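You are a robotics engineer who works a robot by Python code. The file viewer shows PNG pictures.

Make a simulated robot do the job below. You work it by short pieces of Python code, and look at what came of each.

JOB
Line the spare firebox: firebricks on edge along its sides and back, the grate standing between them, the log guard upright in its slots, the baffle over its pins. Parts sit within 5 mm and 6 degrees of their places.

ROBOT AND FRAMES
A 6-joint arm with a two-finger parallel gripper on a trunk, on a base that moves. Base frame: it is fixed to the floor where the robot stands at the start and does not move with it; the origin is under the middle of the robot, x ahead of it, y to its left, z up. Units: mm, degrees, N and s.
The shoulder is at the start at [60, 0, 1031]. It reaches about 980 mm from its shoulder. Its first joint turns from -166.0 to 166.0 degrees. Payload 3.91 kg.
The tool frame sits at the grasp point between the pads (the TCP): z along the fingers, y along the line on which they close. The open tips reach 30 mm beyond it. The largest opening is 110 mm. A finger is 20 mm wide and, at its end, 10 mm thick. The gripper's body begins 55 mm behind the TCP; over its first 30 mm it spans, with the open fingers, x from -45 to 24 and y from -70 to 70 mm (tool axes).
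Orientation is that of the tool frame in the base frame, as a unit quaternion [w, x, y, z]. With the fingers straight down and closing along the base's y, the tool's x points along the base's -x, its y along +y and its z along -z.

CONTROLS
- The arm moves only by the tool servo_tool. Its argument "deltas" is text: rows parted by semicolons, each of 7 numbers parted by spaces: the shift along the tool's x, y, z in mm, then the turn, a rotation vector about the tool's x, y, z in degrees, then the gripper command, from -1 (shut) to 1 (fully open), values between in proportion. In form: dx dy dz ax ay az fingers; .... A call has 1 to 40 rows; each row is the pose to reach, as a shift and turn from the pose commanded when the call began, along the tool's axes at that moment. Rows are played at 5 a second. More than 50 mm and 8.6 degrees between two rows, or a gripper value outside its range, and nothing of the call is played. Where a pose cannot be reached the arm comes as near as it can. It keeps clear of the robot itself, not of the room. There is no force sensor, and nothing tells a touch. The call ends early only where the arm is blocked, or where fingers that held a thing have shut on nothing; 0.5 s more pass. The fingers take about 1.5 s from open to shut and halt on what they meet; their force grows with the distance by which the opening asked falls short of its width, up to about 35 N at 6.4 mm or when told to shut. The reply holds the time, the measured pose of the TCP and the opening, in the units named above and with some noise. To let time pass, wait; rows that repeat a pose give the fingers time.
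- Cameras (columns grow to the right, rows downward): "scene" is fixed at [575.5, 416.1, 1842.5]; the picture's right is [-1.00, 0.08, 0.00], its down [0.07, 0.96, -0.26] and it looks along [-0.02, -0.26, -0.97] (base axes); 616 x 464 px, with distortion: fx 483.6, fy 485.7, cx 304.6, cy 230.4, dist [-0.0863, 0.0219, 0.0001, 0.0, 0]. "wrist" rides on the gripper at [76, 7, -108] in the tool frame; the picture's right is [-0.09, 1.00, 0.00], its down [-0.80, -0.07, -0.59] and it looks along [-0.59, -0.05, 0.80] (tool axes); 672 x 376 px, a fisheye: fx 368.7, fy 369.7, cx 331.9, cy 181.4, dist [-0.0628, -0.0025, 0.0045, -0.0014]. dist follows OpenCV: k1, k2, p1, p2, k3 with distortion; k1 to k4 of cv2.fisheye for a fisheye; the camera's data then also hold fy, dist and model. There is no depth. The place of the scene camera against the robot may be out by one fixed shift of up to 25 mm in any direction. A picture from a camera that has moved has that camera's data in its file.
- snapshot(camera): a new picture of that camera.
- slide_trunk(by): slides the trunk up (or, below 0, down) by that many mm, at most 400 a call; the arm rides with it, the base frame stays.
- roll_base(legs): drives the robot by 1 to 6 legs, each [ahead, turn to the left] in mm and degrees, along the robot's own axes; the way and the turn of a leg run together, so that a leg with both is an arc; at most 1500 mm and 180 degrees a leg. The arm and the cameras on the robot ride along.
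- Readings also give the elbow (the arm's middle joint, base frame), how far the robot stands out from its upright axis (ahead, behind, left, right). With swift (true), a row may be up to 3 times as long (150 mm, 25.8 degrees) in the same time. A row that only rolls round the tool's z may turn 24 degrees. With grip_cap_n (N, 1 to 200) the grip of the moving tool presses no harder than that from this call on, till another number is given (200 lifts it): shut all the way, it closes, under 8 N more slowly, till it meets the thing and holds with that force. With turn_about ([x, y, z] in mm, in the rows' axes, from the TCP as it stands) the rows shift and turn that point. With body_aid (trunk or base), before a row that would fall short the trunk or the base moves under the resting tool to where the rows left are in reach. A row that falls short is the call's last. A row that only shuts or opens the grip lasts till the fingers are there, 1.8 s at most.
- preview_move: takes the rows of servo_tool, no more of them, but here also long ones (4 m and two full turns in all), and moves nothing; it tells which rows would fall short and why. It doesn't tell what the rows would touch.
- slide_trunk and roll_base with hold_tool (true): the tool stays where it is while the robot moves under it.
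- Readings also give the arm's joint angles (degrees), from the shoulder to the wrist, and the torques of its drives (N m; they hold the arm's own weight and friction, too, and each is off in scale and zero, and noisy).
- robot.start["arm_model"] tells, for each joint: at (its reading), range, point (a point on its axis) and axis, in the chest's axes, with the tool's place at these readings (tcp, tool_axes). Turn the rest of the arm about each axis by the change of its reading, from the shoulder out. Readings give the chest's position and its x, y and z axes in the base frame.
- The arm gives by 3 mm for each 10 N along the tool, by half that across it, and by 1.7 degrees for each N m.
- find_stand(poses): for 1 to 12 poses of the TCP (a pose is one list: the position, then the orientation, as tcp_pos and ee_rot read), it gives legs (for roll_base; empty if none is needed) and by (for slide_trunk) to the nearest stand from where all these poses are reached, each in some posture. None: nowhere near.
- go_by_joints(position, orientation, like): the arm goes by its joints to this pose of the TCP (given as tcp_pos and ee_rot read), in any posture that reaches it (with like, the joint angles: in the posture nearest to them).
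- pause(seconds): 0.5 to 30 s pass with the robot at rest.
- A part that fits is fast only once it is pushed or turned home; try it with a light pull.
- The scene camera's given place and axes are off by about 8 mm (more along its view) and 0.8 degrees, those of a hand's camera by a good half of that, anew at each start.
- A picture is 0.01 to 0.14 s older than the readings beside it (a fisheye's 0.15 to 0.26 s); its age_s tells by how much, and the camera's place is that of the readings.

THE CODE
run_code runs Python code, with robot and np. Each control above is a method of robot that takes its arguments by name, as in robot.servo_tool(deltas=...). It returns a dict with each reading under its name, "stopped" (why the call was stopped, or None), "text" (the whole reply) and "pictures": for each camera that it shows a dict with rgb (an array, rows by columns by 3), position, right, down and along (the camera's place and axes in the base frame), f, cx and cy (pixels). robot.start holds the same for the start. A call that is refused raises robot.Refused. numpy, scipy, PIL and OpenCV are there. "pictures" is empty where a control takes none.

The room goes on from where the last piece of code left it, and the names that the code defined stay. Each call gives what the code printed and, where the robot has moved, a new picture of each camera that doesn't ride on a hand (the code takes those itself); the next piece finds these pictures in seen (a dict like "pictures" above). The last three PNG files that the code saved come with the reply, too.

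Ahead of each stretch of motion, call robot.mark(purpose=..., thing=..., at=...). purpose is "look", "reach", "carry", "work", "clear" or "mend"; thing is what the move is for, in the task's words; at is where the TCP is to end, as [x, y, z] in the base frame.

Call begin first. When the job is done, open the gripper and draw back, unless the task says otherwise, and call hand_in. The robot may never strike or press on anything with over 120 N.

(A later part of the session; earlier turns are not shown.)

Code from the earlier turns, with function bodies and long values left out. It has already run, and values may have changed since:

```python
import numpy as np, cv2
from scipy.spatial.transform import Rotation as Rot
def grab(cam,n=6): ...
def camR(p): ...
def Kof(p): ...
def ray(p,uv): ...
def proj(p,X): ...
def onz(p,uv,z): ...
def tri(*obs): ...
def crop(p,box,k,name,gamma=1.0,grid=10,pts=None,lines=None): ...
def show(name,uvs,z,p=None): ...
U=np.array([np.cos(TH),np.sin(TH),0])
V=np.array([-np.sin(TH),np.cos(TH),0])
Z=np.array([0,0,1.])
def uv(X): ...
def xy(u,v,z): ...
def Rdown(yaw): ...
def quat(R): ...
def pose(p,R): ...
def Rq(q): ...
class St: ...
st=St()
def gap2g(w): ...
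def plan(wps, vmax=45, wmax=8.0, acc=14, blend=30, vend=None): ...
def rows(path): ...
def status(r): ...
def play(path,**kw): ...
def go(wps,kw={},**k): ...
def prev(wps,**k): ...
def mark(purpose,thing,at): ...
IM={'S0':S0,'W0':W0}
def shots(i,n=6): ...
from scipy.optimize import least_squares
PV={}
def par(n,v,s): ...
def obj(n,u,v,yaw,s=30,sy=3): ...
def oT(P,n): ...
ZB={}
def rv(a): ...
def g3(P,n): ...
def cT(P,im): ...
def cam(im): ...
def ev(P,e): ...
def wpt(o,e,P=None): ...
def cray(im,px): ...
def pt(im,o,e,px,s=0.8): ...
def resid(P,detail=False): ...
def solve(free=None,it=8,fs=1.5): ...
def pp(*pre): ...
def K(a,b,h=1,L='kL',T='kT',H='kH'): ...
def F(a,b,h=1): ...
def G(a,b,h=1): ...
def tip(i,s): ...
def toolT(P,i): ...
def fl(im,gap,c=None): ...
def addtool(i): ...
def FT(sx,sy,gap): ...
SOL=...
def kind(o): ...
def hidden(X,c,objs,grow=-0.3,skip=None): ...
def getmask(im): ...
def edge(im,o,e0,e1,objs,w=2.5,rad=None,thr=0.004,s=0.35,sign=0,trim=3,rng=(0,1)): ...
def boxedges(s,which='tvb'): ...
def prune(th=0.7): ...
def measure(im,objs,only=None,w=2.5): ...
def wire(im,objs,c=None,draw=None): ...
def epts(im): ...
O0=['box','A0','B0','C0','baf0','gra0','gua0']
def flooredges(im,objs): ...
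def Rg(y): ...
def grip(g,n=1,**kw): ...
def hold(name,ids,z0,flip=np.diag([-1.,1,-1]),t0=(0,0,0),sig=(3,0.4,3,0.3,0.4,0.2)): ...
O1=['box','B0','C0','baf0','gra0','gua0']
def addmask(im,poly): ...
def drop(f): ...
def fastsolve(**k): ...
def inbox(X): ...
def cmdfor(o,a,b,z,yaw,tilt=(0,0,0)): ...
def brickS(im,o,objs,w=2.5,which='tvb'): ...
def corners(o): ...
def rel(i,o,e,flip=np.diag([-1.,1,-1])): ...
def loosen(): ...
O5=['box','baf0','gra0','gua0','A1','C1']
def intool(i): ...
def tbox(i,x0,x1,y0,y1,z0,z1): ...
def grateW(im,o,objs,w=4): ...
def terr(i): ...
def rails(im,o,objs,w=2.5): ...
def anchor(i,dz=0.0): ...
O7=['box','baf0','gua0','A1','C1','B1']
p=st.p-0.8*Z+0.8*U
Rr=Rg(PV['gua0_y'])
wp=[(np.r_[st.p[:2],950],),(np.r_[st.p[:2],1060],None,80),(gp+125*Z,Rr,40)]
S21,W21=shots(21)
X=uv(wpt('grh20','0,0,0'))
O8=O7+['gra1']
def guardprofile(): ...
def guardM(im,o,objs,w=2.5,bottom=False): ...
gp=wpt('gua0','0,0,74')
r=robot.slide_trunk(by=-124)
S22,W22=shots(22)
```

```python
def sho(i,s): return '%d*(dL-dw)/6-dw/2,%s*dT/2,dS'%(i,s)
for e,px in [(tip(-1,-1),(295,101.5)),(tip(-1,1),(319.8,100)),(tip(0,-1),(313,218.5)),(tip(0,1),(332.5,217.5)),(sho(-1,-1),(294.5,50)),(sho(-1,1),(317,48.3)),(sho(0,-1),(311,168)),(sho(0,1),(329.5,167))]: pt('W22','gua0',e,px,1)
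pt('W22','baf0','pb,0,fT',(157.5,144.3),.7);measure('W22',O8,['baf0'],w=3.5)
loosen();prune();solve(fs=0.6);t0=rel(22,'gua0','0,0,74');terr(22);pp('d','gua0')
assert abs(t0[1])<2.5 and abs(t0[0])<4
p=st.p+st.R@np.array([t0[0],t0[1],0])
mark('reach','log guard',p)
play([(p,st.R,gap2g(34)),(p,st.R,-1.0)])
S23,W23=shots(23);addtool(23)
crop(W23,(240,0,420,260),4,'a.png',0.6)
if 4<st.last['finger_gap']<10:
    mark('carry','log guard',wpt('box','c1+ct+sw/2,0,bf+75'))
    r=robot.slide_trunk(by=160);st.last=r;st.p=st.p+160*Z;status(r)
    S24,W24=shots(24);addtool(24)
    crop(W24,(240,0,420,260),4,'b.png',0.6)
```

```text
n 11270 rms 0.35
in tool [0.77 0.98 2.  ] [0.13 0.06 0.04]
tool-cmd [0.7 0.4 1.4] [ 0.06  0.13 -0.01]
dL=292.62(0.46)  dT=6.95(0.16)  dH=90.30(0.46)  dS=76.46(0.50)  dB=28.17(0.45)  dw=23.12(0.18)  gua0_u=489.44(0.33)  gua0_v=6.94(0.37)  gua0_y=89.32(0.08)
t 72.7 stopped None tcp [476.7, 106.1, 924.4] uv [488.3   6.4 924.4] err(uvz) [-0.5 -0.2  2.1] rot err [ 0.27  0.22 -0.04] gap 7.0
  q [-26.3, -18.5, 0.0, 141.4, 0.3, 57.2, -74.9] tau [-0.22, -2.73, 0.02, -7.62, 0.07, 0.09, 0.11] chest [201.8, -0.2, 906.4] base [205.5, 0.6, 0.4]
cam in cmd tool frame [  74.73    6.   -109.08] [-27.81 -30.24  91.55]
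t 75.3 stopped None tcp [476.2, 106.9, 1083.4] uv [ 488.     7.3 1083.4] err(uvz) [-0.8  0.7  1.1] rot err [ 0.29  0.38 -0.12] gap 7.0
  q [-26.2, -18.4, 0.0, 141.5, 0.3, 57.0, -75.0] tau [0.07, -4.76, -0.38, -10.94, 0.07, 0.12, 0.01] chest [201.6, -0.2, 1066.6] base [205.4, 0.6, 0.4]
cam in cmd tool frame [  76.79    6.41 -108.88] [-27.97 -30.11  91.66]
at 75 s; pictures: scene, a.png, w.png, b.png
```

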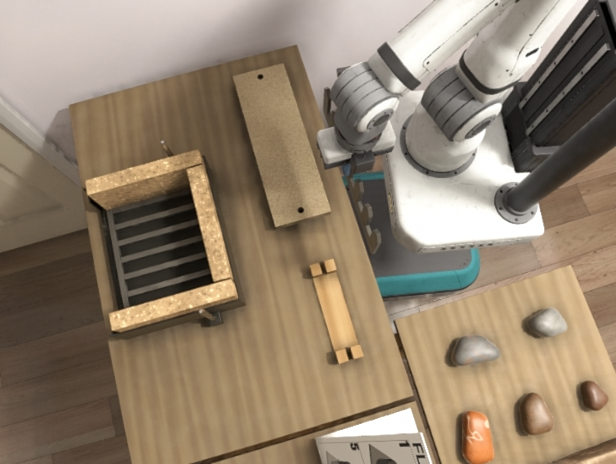

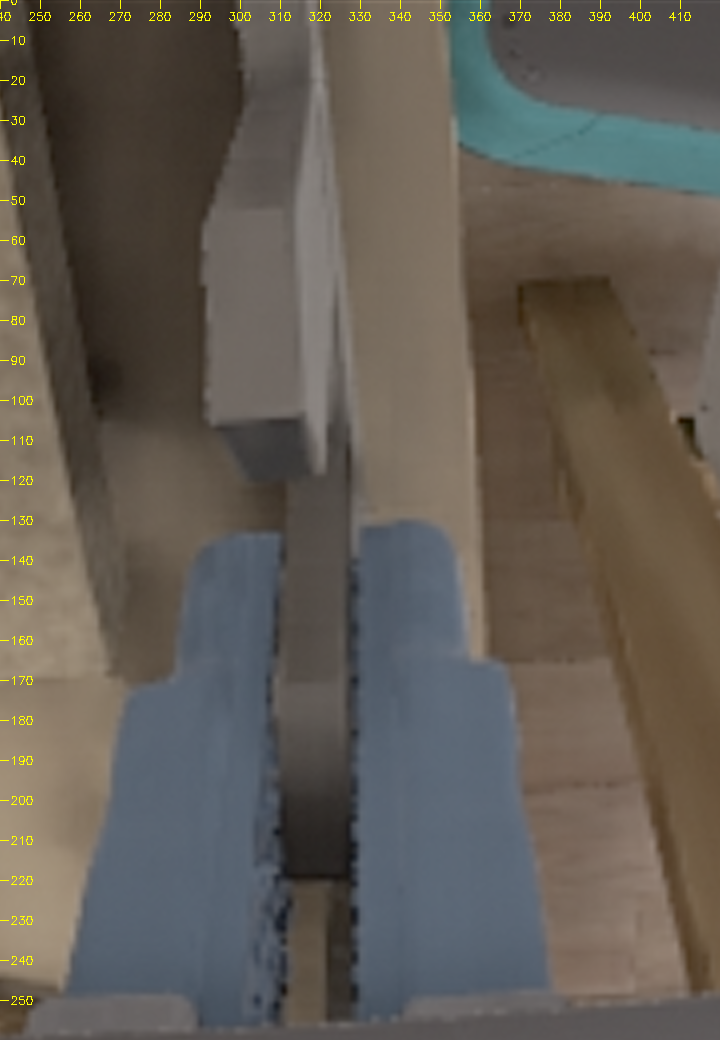

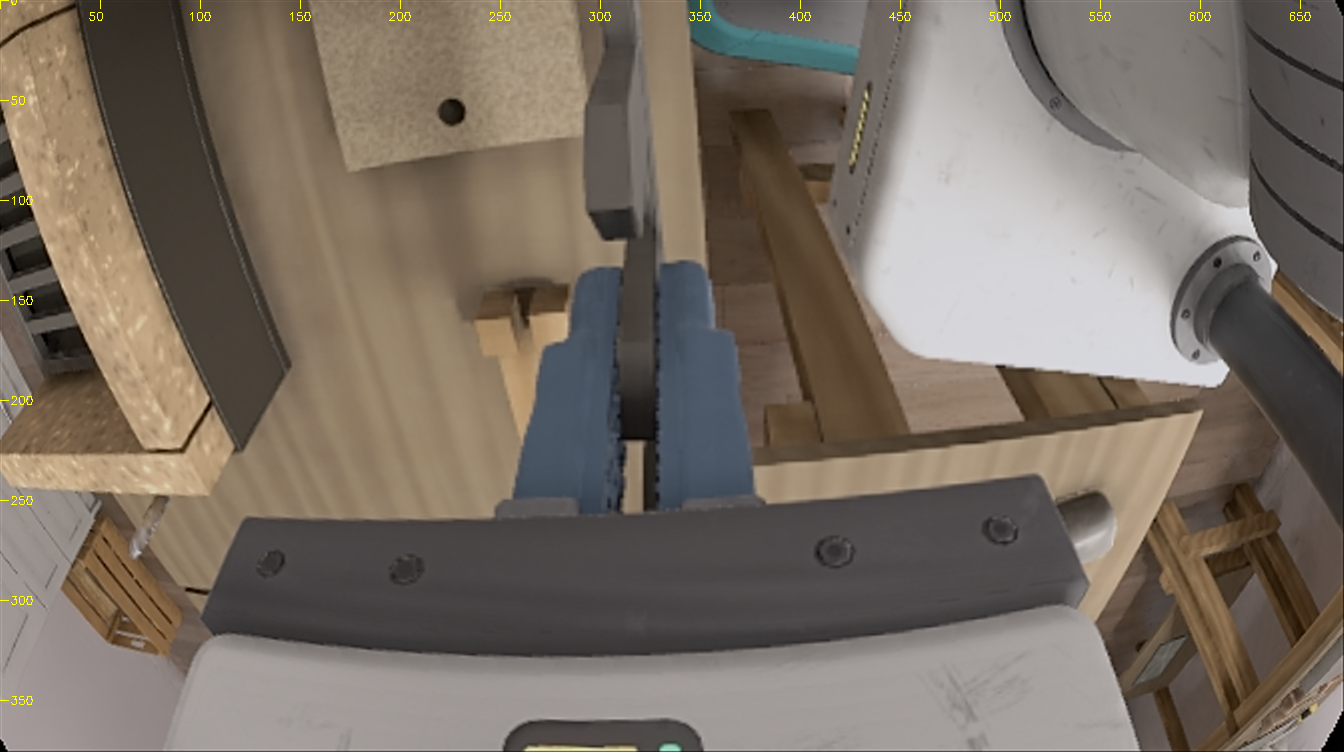

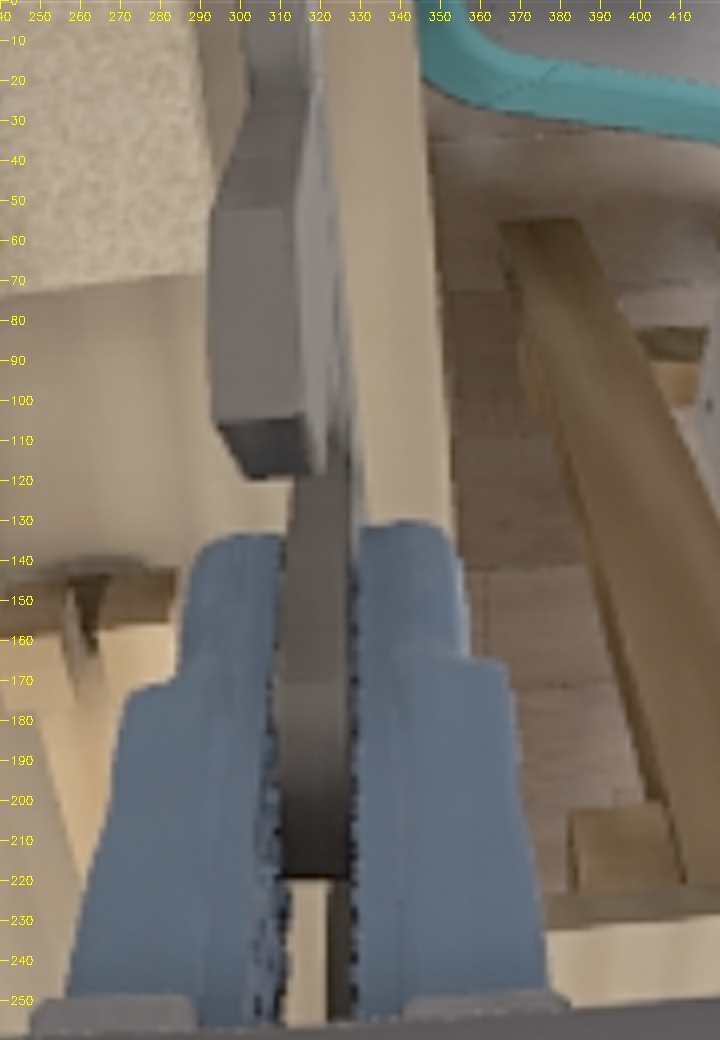

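```python
SOL['guh']=SOL['gua']
hold('guh',[23,24],'0,0,74',t0=(0,0,2),sig=(1.5,0.3,1.5,0.3,0.3,0.2))
for e,px in [(tip(-1,-1),(292.7,105)),(tip(-1,1),(316.5,103)),(tip(0,-1),(310,220.3)),(tip(0,1),(328.7,219.5)),(sho(-1,-1),(292.3,52.7)),(sho(-1,1),(314,51)),(sho(0,-1),(309,171)),(sho(0,1),(327,170))]: pt('W24','guh24',e,px,1)
O9=['box','baf0','A1','C1','B1','gra1']
measure('W24',O9+['guh24'],['baf0','box']);brickS('W24','B1',O9,which='t',w=2);brickS('W24','C1',O9,which='t',w=2)
loosen();prune();solve(fs=0.6);pp('guh');terr(24)
asl=PV['c1']+PV['ct']+PV['sw']/2
wp=[cmdfor('guh24',60,0,164,90),cmdfor('guh24',asl+2,0,142,90),cmdfor('guh24',asl+1,0,96,90)]
prev(wp,blend=12)
mark('carry','log guard',wpt('box','c1+ct+sw/2,0,bf+75'))
go(wp,blend=12,vmax=42,acc=9,vend=3)
S25,W25=shots(25);addtool(25);hold('guh',[25],'0,0,74')
crop(W25,(0,0,672,300),2,'w.png',0.6,lines=wire('W25',O9+['guh25']),grid=50)
crop(S25,(50,170,170,350),7,'a.png',0.6,lines=wire('S25',O9+['guh25'],draw=['guh25']))
crop(S25,(50,170,170,350),7,'b.png',0.6)
```

```text
n 11610 rms 0.36
guh_tx=-0.01(0.46)  guh_ty=0.08(0.19)  guh_tz=1.79(0.78)  guh_rx=-0.01(0.29)  guh_ry=0.02(0.28)  guh_rz=0.08(0.17)
tool-cmd [ 1.1  0.2 -0.2] [ 0.17  0.31 -0.04]
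every row is in reach
t 80.9 stopped None tcp [963.1, 197.4, 1019.7] uv [ 983.1   -3.7 1019.7] err(uvz) [-0.2  0.7  0.4] rot err [ 0.04  0.08 -0.25] gap 7.0
  q [-15.7, 57.0, 0.0, 43.0, -0.1, 79.7, -85.4] tau [-0.23, -34.79, -0.07, -12.09, -0.05, 0.07, 0.1] chest [203.3, 0.7, 1067.1] base [205.4, 0.6, 0.4]
cam in cmd tool frame [  76.44    5.89 -109.15] [-27.77 -30.11  91.74]
at 81 s; pictures: scene, w.png, a.png, b.png
```

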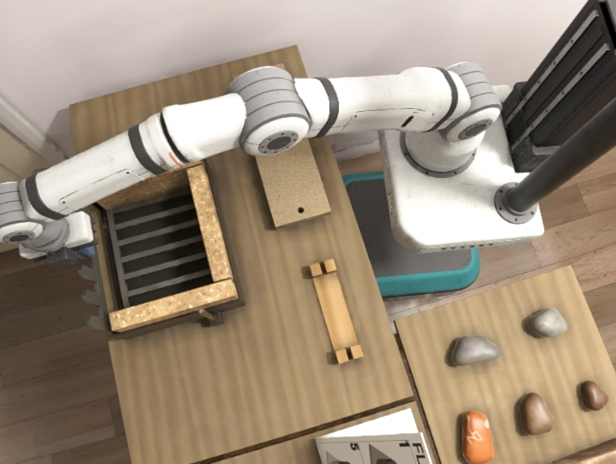

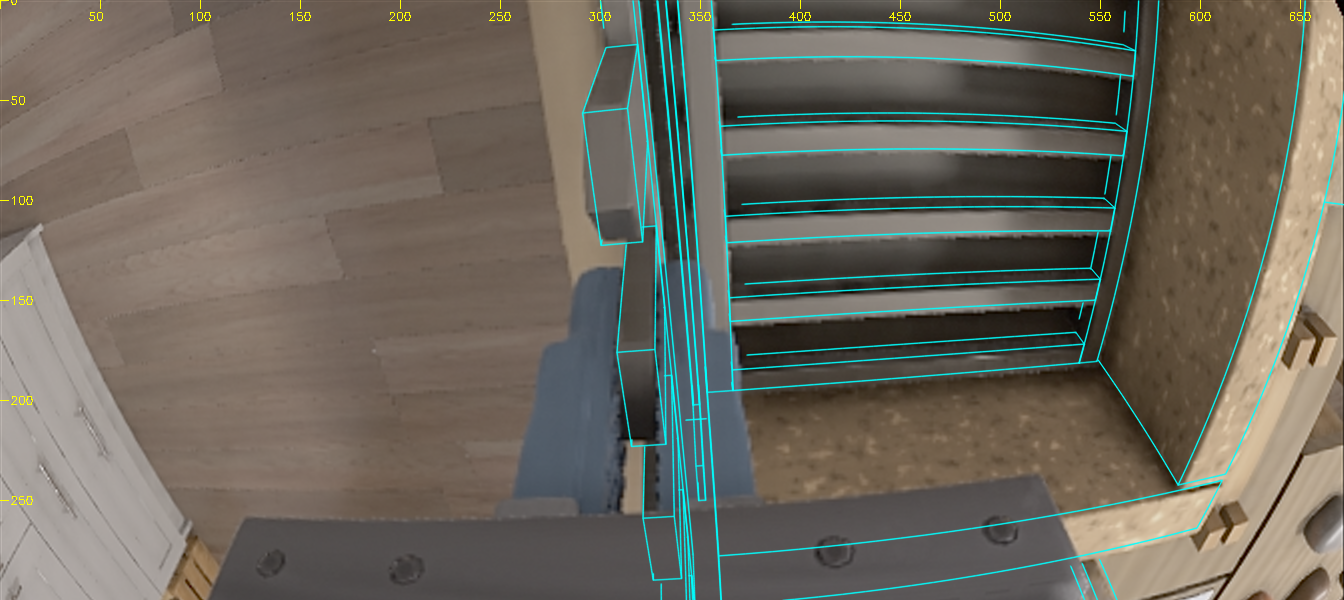

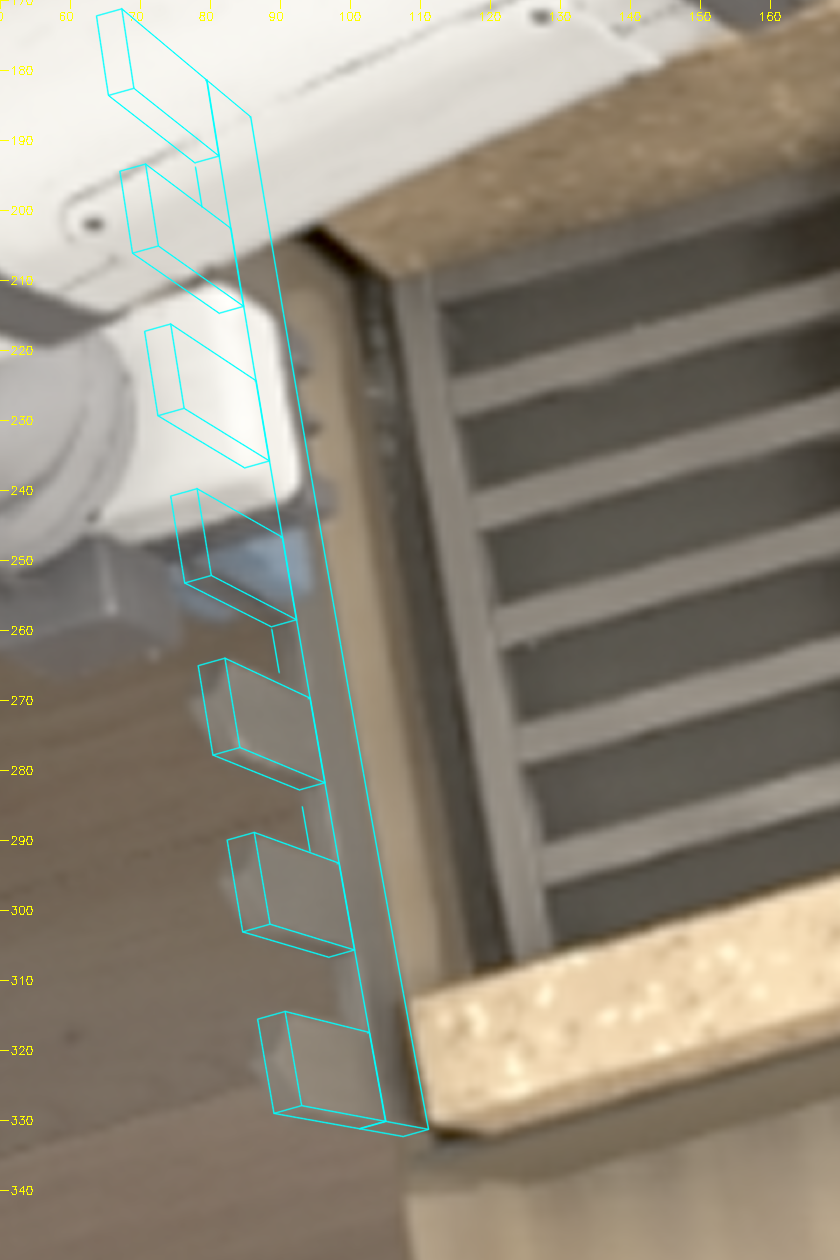

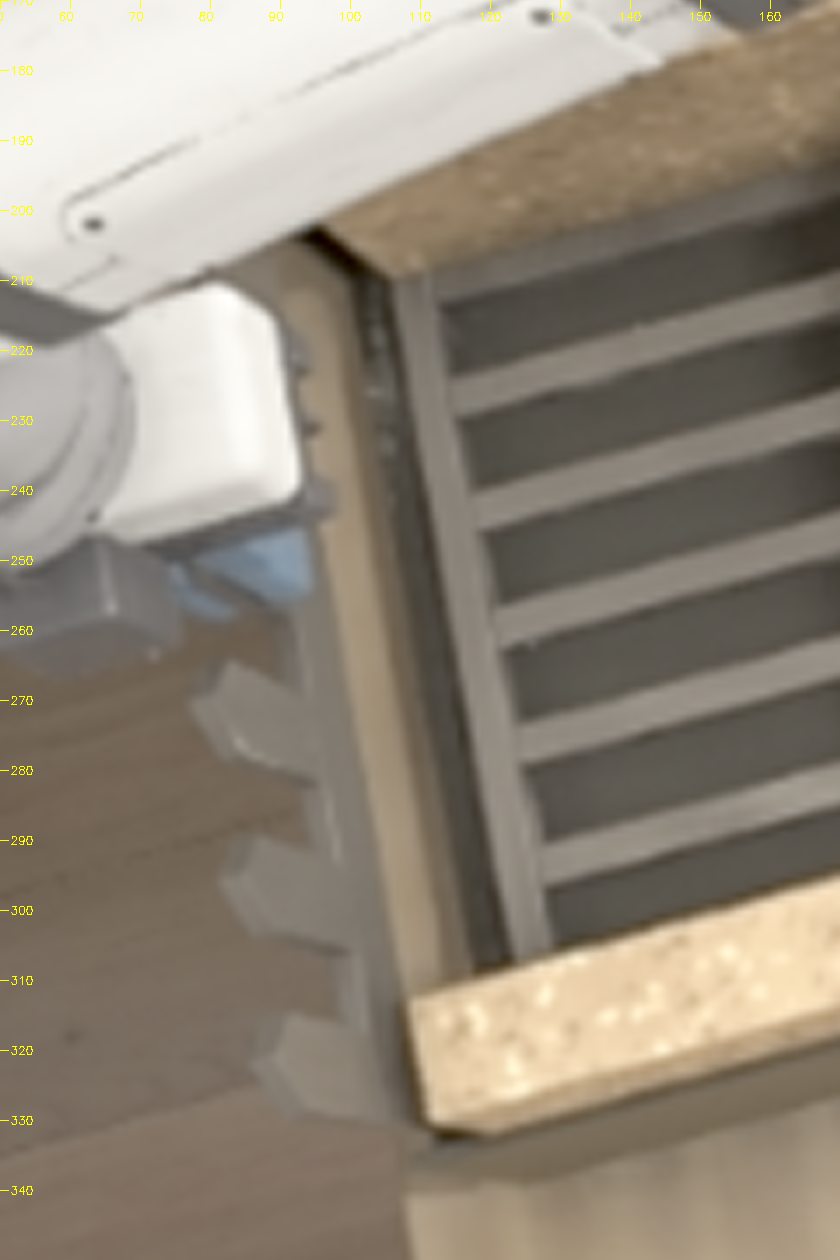

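```python
OO=O9+['guh25']
measure('W25',OO,['gra1']);rails('W25','gra1',OO);brickS('W25','B1',OO,which='t',w=2.5);brickS('W25','C1',OO,which='t',w=2.5);rails('S21','gra1',O8)
addmask('S25',[(0,150),(160,150),(100,215),(102,258),(0,275)])
edge('S25','guh25','-dL/2,dT/2,0','dL/2,dT/2,0',OO,2,thr=0.03);guardM('S25','guh25',OO,2)
loosen();prune();solve(fs=0.6);measure('W25',OO,['box']);prune();solve(fs=0.6)
pp('guh','W25','c','sw','bw','sH','gra1');terr(25)
def gcorn(o):
    for a in(-1,1): print(o,inbox(wpt(o,'%d*dL/2,0,0'%a)),inbox(wpt(o,'%d*dL/2,0,dS'%a)))
gcorn('guh25');print('slot',PV['c1']+PV['ct']+PV['sw']/2);print(inbox(wpt('gra1','0,0,0')));corners('B1')
crop(W25,(290,0,380,130),10,'a.png',0.5,pts=epts('W25'))
crop(IM['W7'],(570,170,660,270),10,'b.png',0.5,lines=wire('W7',['box']))
crop(IM['W5'],(50,60,120,110),14,'c.png',0.5,lines=wire('W5',['box']))
```

```text
n 11906 rms 0.36
n 11925 rms 0.36
bw=149.07(0.19)  c1=232.89(0.40)  ct=3.14(0.19)  sw=10.64(0.36)  cp=21.44(0.79)  cH=63.94(0.46)  sH=23.63(0.46)  gra1_u=873.27(0.38)  gra1_v=-3.45(0.37)  gra1_y=-90.82(0.15)  guh_tx=-0.11(0.40)  guh_ty=0.05(0.17)  guh_tz=1.99(0.72)  guh_rx=-0.01(0.25)  guh_ry=0.01(0.27)  guh_rz=0.10(0.15)  W25_tx=-0.14(0.51)  W25_rx=-0.10(0.09)  W25_ty=-0.16(0.51)  W25_ry=-0.07(0.09)  W25_tz=-1.07(0.48)  W25_rz=0.02(0.09)
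tool-cmd [ 1.  -0.5 -0.2] [-0.06  0.11 -0.06]
guh25 [ 242.01 -147.29   96.44] [ 241.74 -146.99  173.19]
guh25 [242.22 145.41  95.3 ] [241.96 145.71 172.05]
slot 241.34891604821777
[130.81  -0.51   9.49]
B1 [  32.63 -114.6     9.49] [  32.63 -114.6   121.86]
B1 [   1.14 -114.67    9.49] [   1.14 -114.67  121.86]
B1 [ 32.15 113.18   9.49] [ 32.15 113.18 121.86]
B1 [  0.66 113.12   9.49] [  0.66 113.12 121.86]
at 81 s; pictures: a.png, b.png, c.png
```

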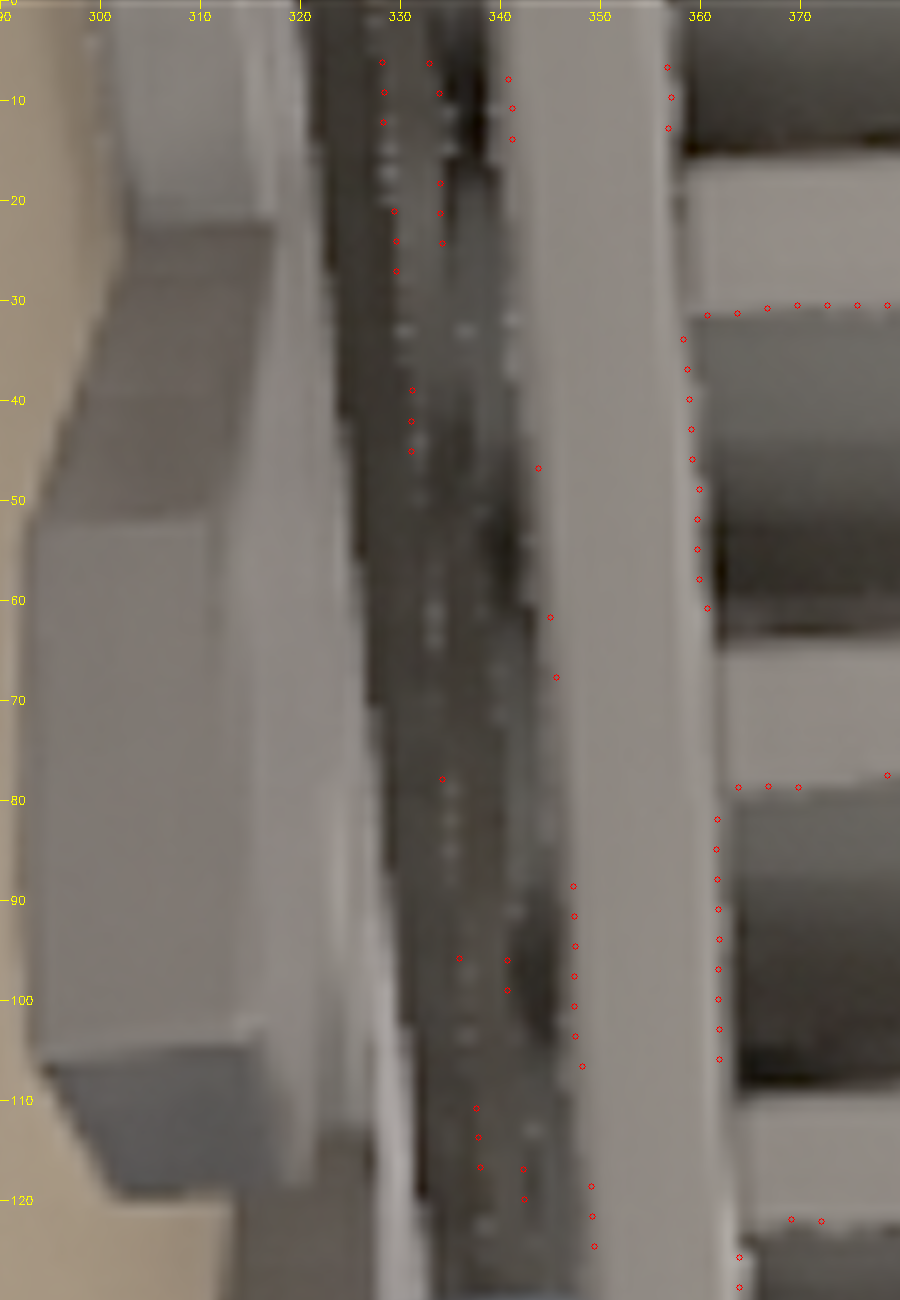

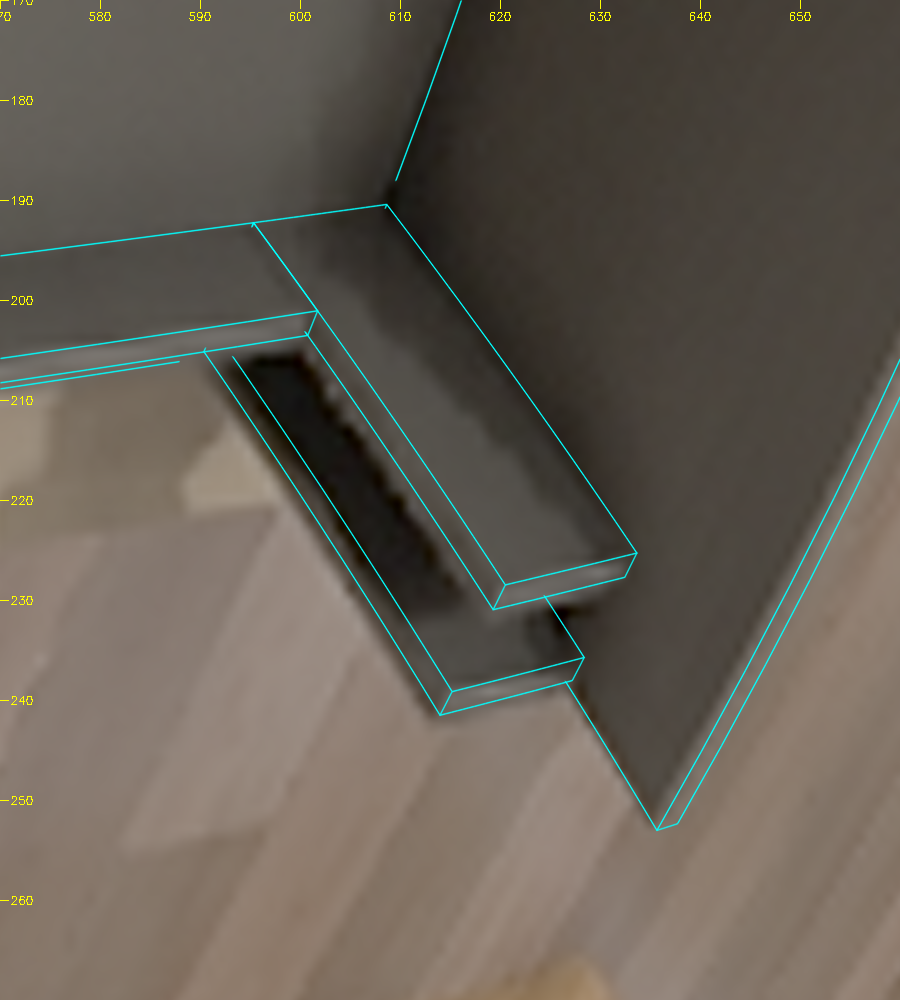

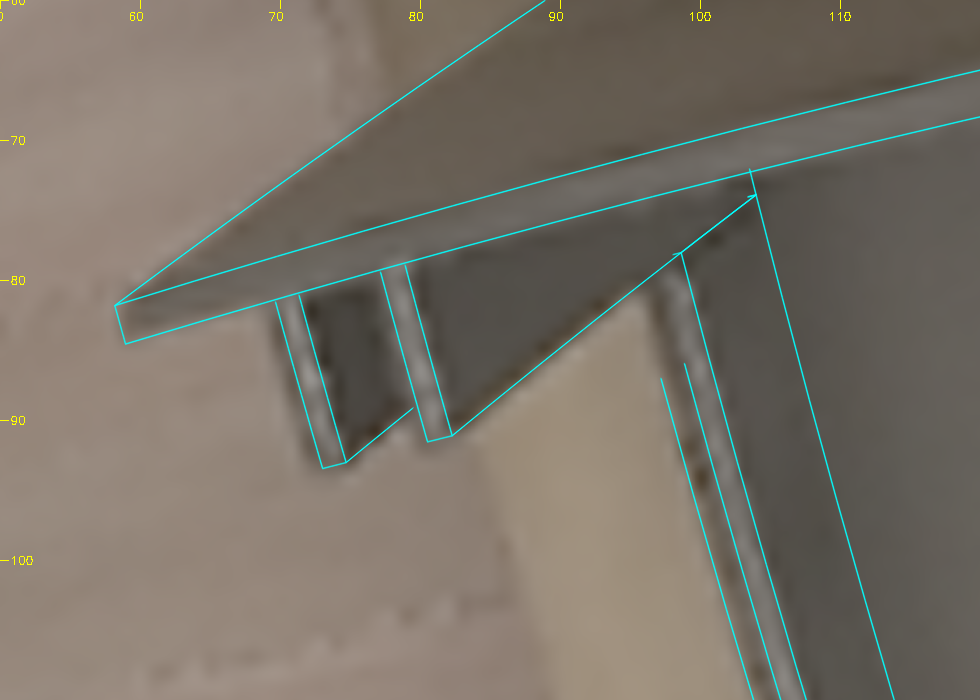

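```python
asl=241.4
w1=[cmdfor('guh25',asl,0,88,90),cmdfor('guh25',asl,0,56,90)];w2=[cmdfor('guh25',asl+0.2,0,PV['bf']-2,90)]
mark('carry','log guard',w2[-1][0])
r=go(w1,vmax=10,acc=4,vend=2,blend=3)
if r['tcp_pos'][2]-st.p[2]<2.5 and r['joint torques'][3]<-10:
    r=go(w2,vmax=12,acc=4,vend=2)
S26,W26=shots(26);addtool(26);hold('guh',[26],'0,0,74');gcorn('guh26')
crop(W26,(0,0,672,300),2,'w.png',0.6,lines=wire('W26',O9+['guh26']),grid=50)
crop(S26,(50,170,170,350),7,'b.png',0.6)
```

```text
t 82.8 stopped None tcp [962.4, 196.3, 980.9] uv [982.2  -4.7 980.9] err(uvz) [-0.7 -0.9  1.5] rot err [-0.18 -0.11 -0.29] gap 7.0
  q [-15.7, 57.9, 0.0, 47.4, -0.1, 74.5, -85.4] tau [-0.62, -34.3, 0.09, -12.28, 0.03, -0.05, 0.11] chest [203.4, 0.7, 1067.1] base [205.4, 0.6, 0.4]
t 84.7 stopped None tcp [961.2, 195.2, 934.0] uv [980.8  -5.5 934. ] err(uvz) [-2.3 -1.7  3.1] rot err [ 0.14 -0.15 -0.13] gap 7.0
  q [-15.6, 60.2, 0.0, 50.3, 0.1, 69.3, -85.5] tau [-0.09, -31.46, 0.24, -10.56, -0.25, -0.11, 0.14] chest [203.1, 0.7, 1067.2] base [205.4, 0.6, 0.4]
cam in cmd tool frame [  76.98    8.99 -110.72] [-27.48 -30.39  91.71]
guh26 [ 239.52 -146.49   10.03] [ 239.12 -146.61   86.78]
guh26 [240.03 146.21  10.52] [239.63 146.08  87.27]
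at 85 s; pictures: scene, w.png, b.png
```

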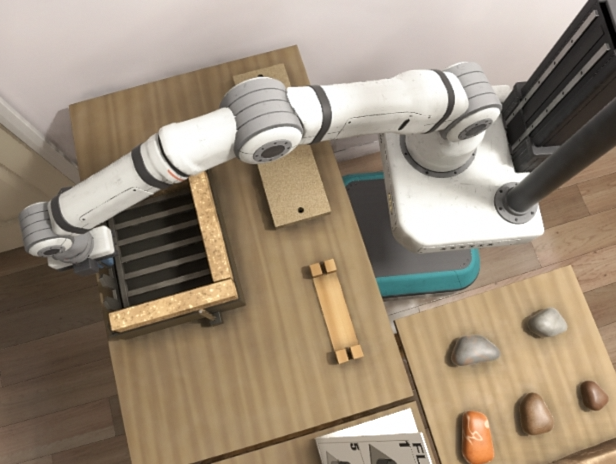

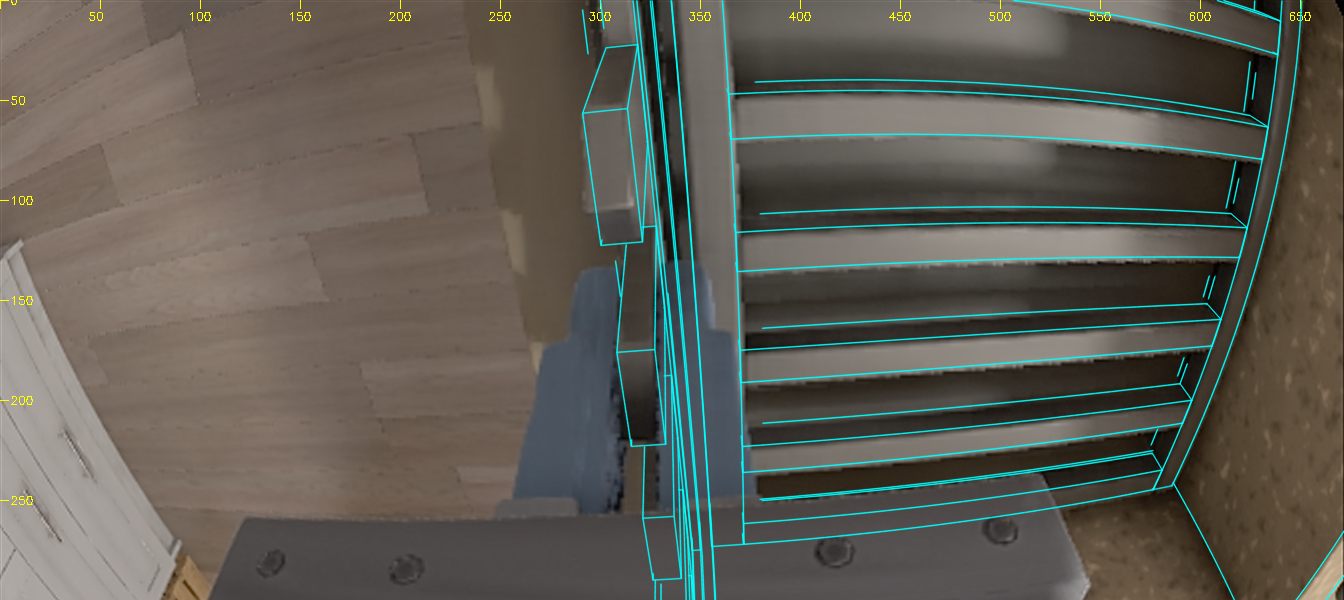

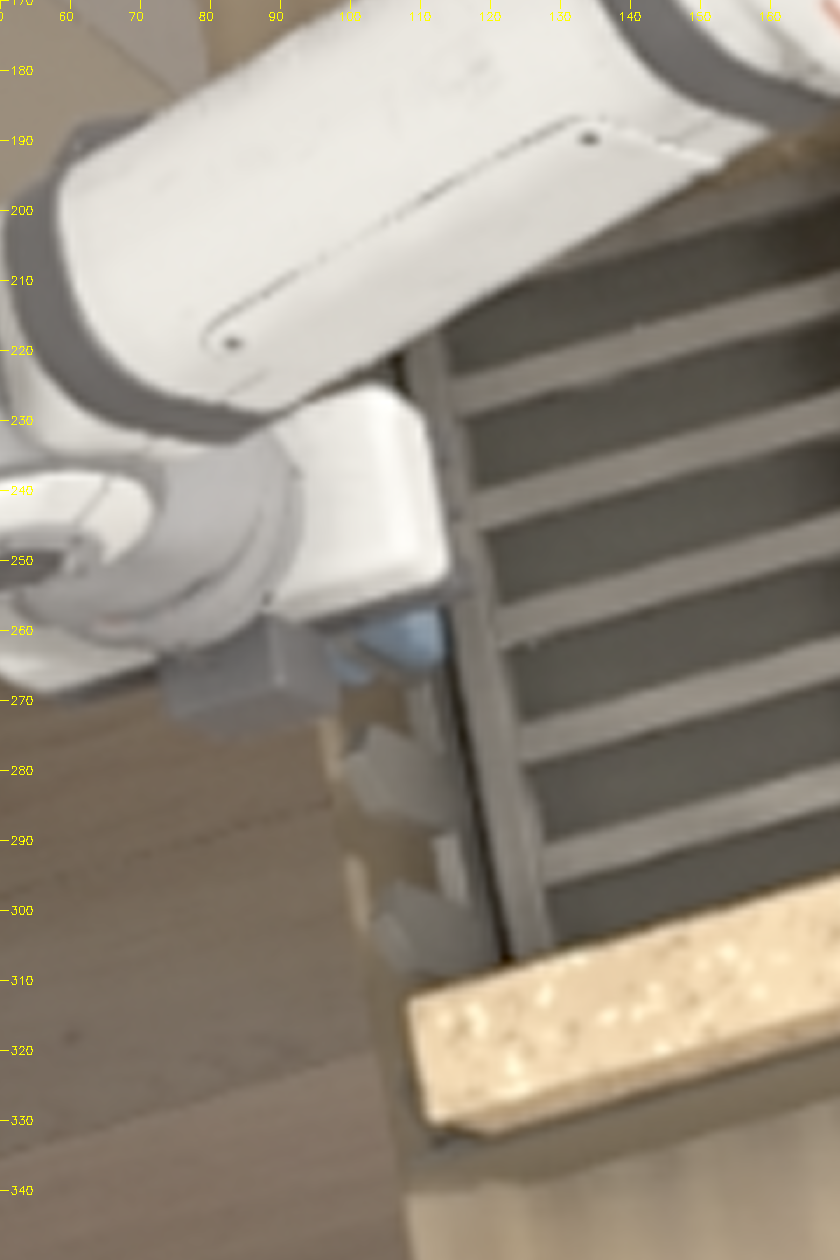

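```python
def wtool(i):
    c=cam('W%d'%i);R,t=toolT(PV,i);q=dict(c);q.update(position=R.T@(c['position']-t),right=R.T@c['right'],down=R.T@c['down'],along=R.T@c['along']);return q
c=wtool(2);print(c['position'])
def onx(c,px,x):
    d=ray(c,px);return c['position']+d*((x-c['position'][0])/d[:,0])[:,None]
print(onx(c,[(400.7,127),(419,126),(424,132),(434,157.5),(447.5,161),(480,237),(487,238)],10)-[0,35.5,0])
print(onx(c,[(243,139.3),(226,141),(221,146),(210.5,174.5),(197,179),(167,249)],10)+[0,35.5,0])
print(onx(wtool(0),[(442,124.7),(508,236),(531,230),(540,231),(549,254),(557,286)],10)-[0,55,0])
par('fB',12,4)
for im,ob,sd in(('W0',O0,1),('W14',O5,-1),('W15',O5,-1),('W22',O8,1),('W3',O0,-1)):
    print(im,edge(im,'baf0','-fL/2,%d*fW/2,fB'%sd,'fL/2,%d*fW/2,fB'%sd,ob,2,thr=0.012))
prune();solve(fs=0.6);pp('f','baf0','zt','tu0','tab')
for d in resid(PV,True):
    if 'fB' in d[2]: print(d[0],len(d[3]),d[3].mean())
print('table edge',uv(onz(cam('W22'),[(355,15),(361,120),(366.5,245)],PV['zt'])),uv(onz(cam('W1'),[(346.5,10),(357,245)],PV['zt'])),uv(onz(cam('W0'),[(300,161.5),(380,141.7),(440,128.7)],PV['zt'])))
crop(IM['W22'],(130,115,190,175),12,'a.png',0.6)
crop(IM['W15'],(440,0,540,130),8,'b.png',0.45)
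crop(IM['S25'],(215,120,345,245),9,'c.png',0.7)
```

```text
[  87.78   11.51 -112.28]
[[ 10.     0.4   30.71]
 [ 10.     8.8   30.68]
 [ 10.     9.85  24.99]
 [ 10.     9.41   4.56]
 [ 10.    14.17   1.55]
 [ 10.    14.13 -39.76]
 [ 10.    16.25 -40.53]]
[[ 10.    -0.09  31.31]
 [ 10.    -8.53  31.44]
 [ 10.    -9.93  27.21]
 [ 10.    -8.73   4.65]
 [ 10.   -14.19   2.25]
 [ 10.   -13.97 -36.84]]
[[ 10.     0.2   30.83]
 [ 10.     3.99 -40.88]
 [ 10.    13.1  -39.76]
 [ 10.    16.23 -40.78]
 [ 10.    15.18 -50.77]
 [ 10.    12.76 -62.88]]
W0 46
W14 14
W15 31
W22 30
W3 10
n 12051 rms 0.36
zt=847.22(0.60)  fL=370.11(0.51)  fW=119.55(0.16)  fT=32.86(0.36)  tu0=469.33(1.09)  baf0_u=577.17(0.30)  baf0_v=-165.00(0.36)  baf0_y=89.33(0.07)  tab_u=0.00(0.01)  tab_v=0.00(0.01)  tab_y=-0.75(0.14)  fx=10.04(0.23)  fz=30.34(0.36)  fg=0.11(0.19)  fB=13.17(0.48)
W0 45 0.10272303569312463
W14 13 0.0026723615919087905
W15 30 0.04360602522493766
W22 30 -0.05913373713220121
W3 9 -0.16566022787840057
table edge [[468.68 -45.05 847.22]
 [469.87  16.6  847.22]
 [471.04 119.06 847.22]] [[ 465.07 -129.35  847.22]
 [ 472.18  200.25  847.22]] [[ 463.55 -358.35  847.22]
 [ 464.45 -259.42  847.22]
 [ 466.61 -185.81  847.22]]
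at 85 s; pictures: a.png, b.png, c.png
```

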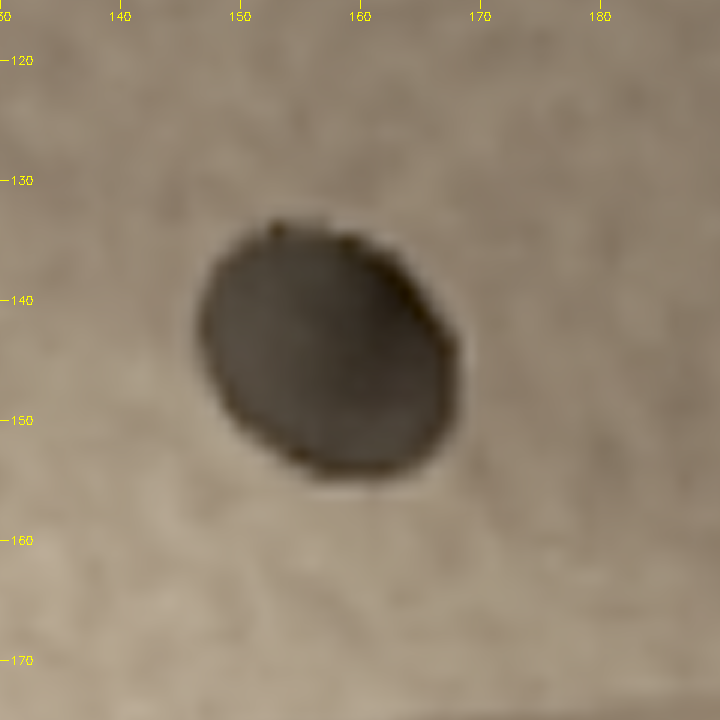

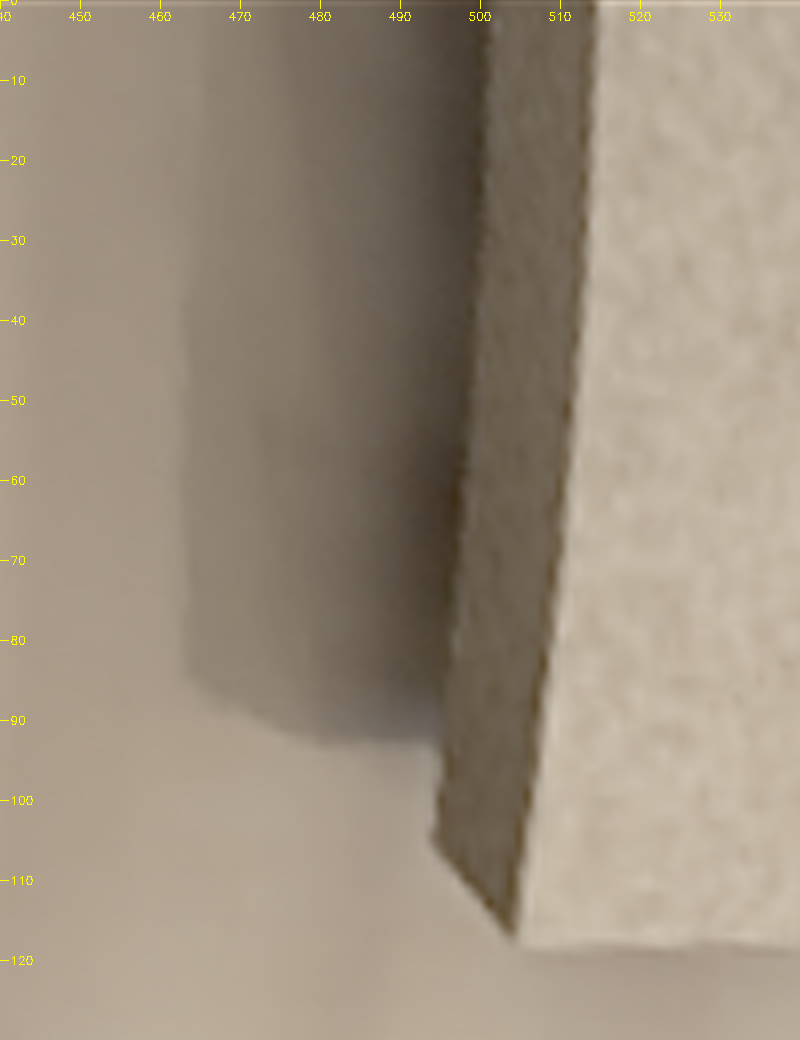

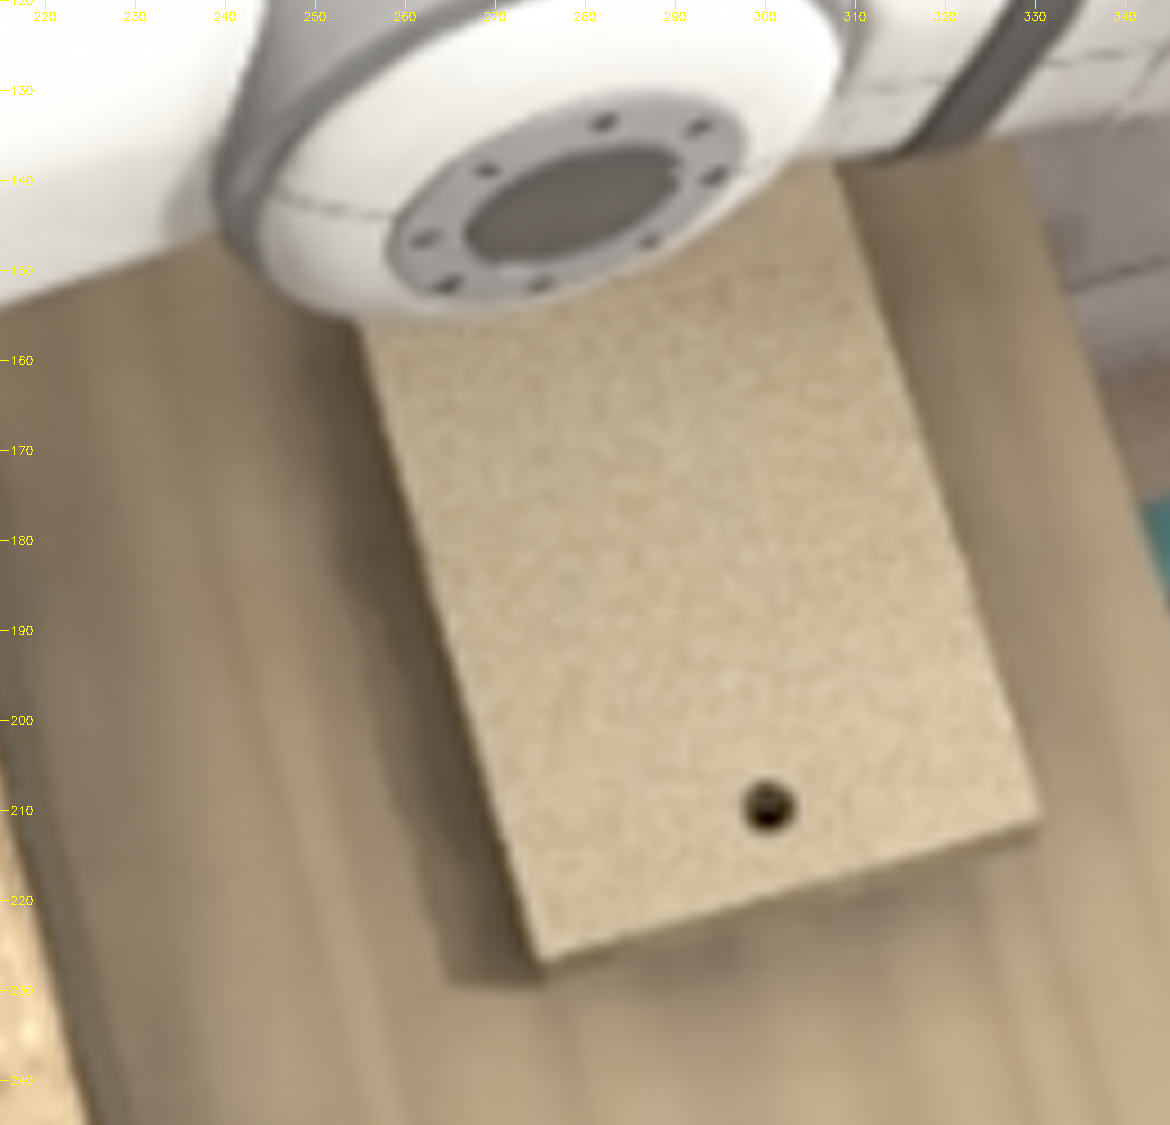

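```python
AM=robot.start['arm_model']
def fk(q,chest,full=False):
    R=np.eye(3);t=np.zeros(3);pts=[]
    for j in range(7):
        ax=np.array(AM['axis'][j]);p=np.array(AM['point'][j]);pts.append(R@p+t+chest)
        if np.linalg.norm(ax)<0.5: continue
        Rj=rv(ax/np.linalg.norm(ax)*(q[j]-AM['at'][j]));t=R@(p-Rj@p)+t;R=R@Rj
    out=(R@np.array(AM['tcp'])+t+chest,R@np.array(AM['tool_axes']).T)
    return out+(pts,) if full else out
def ik(p,R,chest,q0):
    idx=[0,1,3,4,5,6]
    def f(x):
        q=np.zeros(7);q[idx]=x;a,b=fk(q,chest);return np.r_[a-p,Rot.from_matrix(b@R.T).as_rotvec()*300]
    s=least_squares(f,np.array(q0,float)[idx]);q=np.zeros(7);q[idx]=s.x;return q.round(1),round(s.cost,2)
print(fk(st.last['joint angles'],np.array(st.last['chest position']))[0],st.last['tcp_pos'])
def Rh(side,yaw=0,pitch=0):
    R=np.array([side*V,side*Z,U]).T
    return rv(yaw*Z)@rv(pitch*V)@R
for bx in(-80,-120,-160):
    ch=np.array([bx,0,1067.])
    for side in(1,-1):
        print(bx,side,[ik(xy(*p),Rh(side,-0.7),ch,[10,40,120,0,-80,90*side])[0] for p in[(425,-165,870),(462,-165,1030),(733,-1,990)]])
print(robot.find_stand(poses=[pose(xy(*p),Rh(1,-0.7)) for p in[(425,-165,870),(462,-165,870),(462,-165,1030),(733,-1,1030),(733,-1,990)]])['text'])
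# hole and pin size
H=onz(cam('W22'),[(146.3,143),(168.5,146),(155,133.3),(160,155.2),(150,136),(165,152.5),(165,137.5),(150.3,151)],PV['zt']+PV['fT']);print('hole',[np.linalg.norm(H[i]-H[i+1]).round(1) for i in(0,2,4,6)])
c=cam('W7');H=onz(c,[(161.7,111),(179.3,112)],PV['zt']+PV['pH']);print('pin tip',np.linalg.norm(H[0]-H[1]))
A=wpt('box','pa,-pb,0')
for px in[(170,83),(199,101)]:
    d=ray(c,px)[0];n=np.cross(d,Z);print('pin side',(A-c['position'])@n/np.linalg.norm(n))
c=cam('S22');L=[proj(c,np.concatenate([np.linspace(a,b,10) for a,b in zip(q[:-1],q[1:])])) for q in [np.array([(-60,-263,0),(-400,-263,0),(-400,263,0),(-60,263,0)])]]
crop(IM['S22'],(400,60,616,360),4,'a.png',0.7,lines=L,grid=20)
```

```text
[962.63 196.34 934.14] [961.2, 195.2, 934.0]
Traceback (most recent call last):
  File "code42", line 23, in <module>
    print(bx,side,[ik(xy(*p),Rh(side,-0.7),ch,[10,40,120,0,-80,90*side])[0] for p in[(425,-165,870),(462,-165,1030),(733,-1,990)]])
                   ~~^^^^^^^^^^^^^^^^^^^^^^^^^^^^^^^^^^^^^^^^^^^^^^^^^^^
  File "code42", line 15, in ik
    s=least_squares(f,np.array(q0,float)[idx]);q=np.zeros(7);q[idx]=s.x;return q.round(1),round(s.cost,2)
                      ~~~~~~~~~~~~~~~~~~^^^^^
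IndexError: index 6 is out of bounds for axis 0 with size 6
at 85 s; pictures: none, as the robot has not moved
```

```python
for bx in(-80,-120,-160):
    ch=np.array([bx,0,1067.])
    for side in(1,-1):
        print(bx,side,[ik(xy(*p),Rh(side,-0.7),ch,[10,40,0,120,0,-80,90*side])[0] for p in[(425,-165,870),(462,-165,1030),(733,-1,990)]])
print(robot.find_stand(poses=[pose(xy(*p),Rh(1,-0.7)) for p in[(425,-165,870),(462,-165,870),(462,-165,1030),(733,-1,1030),(733,-1,990)]])['text'])
H=onz(cam('W22'),[(146.3,143),(168.5,146),(155,133.3),(160,155.2),(150,136),(165,152.5),(165,137.5),(150.3,151)],PV['zt']+PV['fT']);print('hole',[np.linalg.norm(H[i]-H[i+1]).round(1) for i in(0,2,4,6)])
c=cam('W7');H=onz(c,[(161.7,111),(179.3,112)],PV['zt']+PV['pH']);print('pin tip',np.linalg.norm(H[0]-H[1]))
A=wpt('box','pa,-pb,0')
for px in[(170,83),(199,101)]:
    d=ray(c,px)[0];n=np.cross(d,Z);print('pin side',(A-c['position'])@n/np.linalg.norm(n))
c=cam('S22');L=[proj(c,np.concatenate([np.linspace(a,b,10) for a,b in zip(q[:-1],q[1:])])) for q in [np.array([(-60,-263,0),(-400,-263,0),(-400,263,0),(-60,263,0)])]]
crop(IM['S22'],(400,60,616,360),4,'a.png',0.7,lines=L,grid=20)
```

```text
-80 1 [array([  23. ,   60. ,    0. ,  137.2,  -35.3, -104.2,   80.2]), array([ 19.2,  30.7,   0. , 141.7, -30.6, -83.5,  93.8]), array([-11.5,  50.4,   0. , 100.1,   0.5, -60.4,  89.7])]
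-80 -1 [array([  23. ,   60. ,    0. ,  137.2,  -35.3, -104.2,  -99.8]), array([ 19.2,  30.7,   0. , 141.7, -30.6, -83.5, -86.2]), array([-11.5,  50.4,   0. , 100.1,   0.5, -60.4, -90.3])]
-120 1 [array([ 20.3,  59.1,   0. , 131.9, -31.8, -99.4,  84.2]), array([ 17.1,  32.5,   0. , 135.5, -28.8, -79.4,  95.7]), array([-10.8,  53.8,   0. ,  91.5,  -0.4, -55.3,  90.2])]
-120 -1 [array([ 20.3,  59.1,   0. , 131.9, -31.8, -99.4, -95.8]), array([ 17.1,  32.5,   0. , 135.5, -28.8, -79.4, -84.3]), array([-10.8,  53.8,   0. ,  91.5,  -0.4, -55.3, -89.8])]
-160 1 [array([ 18.1,  58.8,   0. , 126.2, -29.3, -94.4,  87.5]), array([ 15.5,  34.7,   0. , 128.9, -27.5, -75.4,  97.5]), array([-10.1,  57.8,   0. ,  82. ,  -1.3, -49.8,  90.9])]
-160 -1 [array([ 18.1,  58.8,   0. , 126.2, -29.3, -94.4, -92.5]), array([ 15.5,  34.7,   0. , 128.9, -27.5, -75.4, -82.5]), array([-10.1,  57.8,   0. ,  82. ,  -1.3, -49.8, -89.1])]
legs: [[-225.0, 0.0]]
by: 100.0
hole [np.float64(13.9), np.float64(13.7), np.float64(12.6), np.float64(14.0)]
pin tip 5.1269055457110575
pin side -5.2756040061157945
pin side 4.704190608108061
at 85 s; pictures: scene, a.png
```

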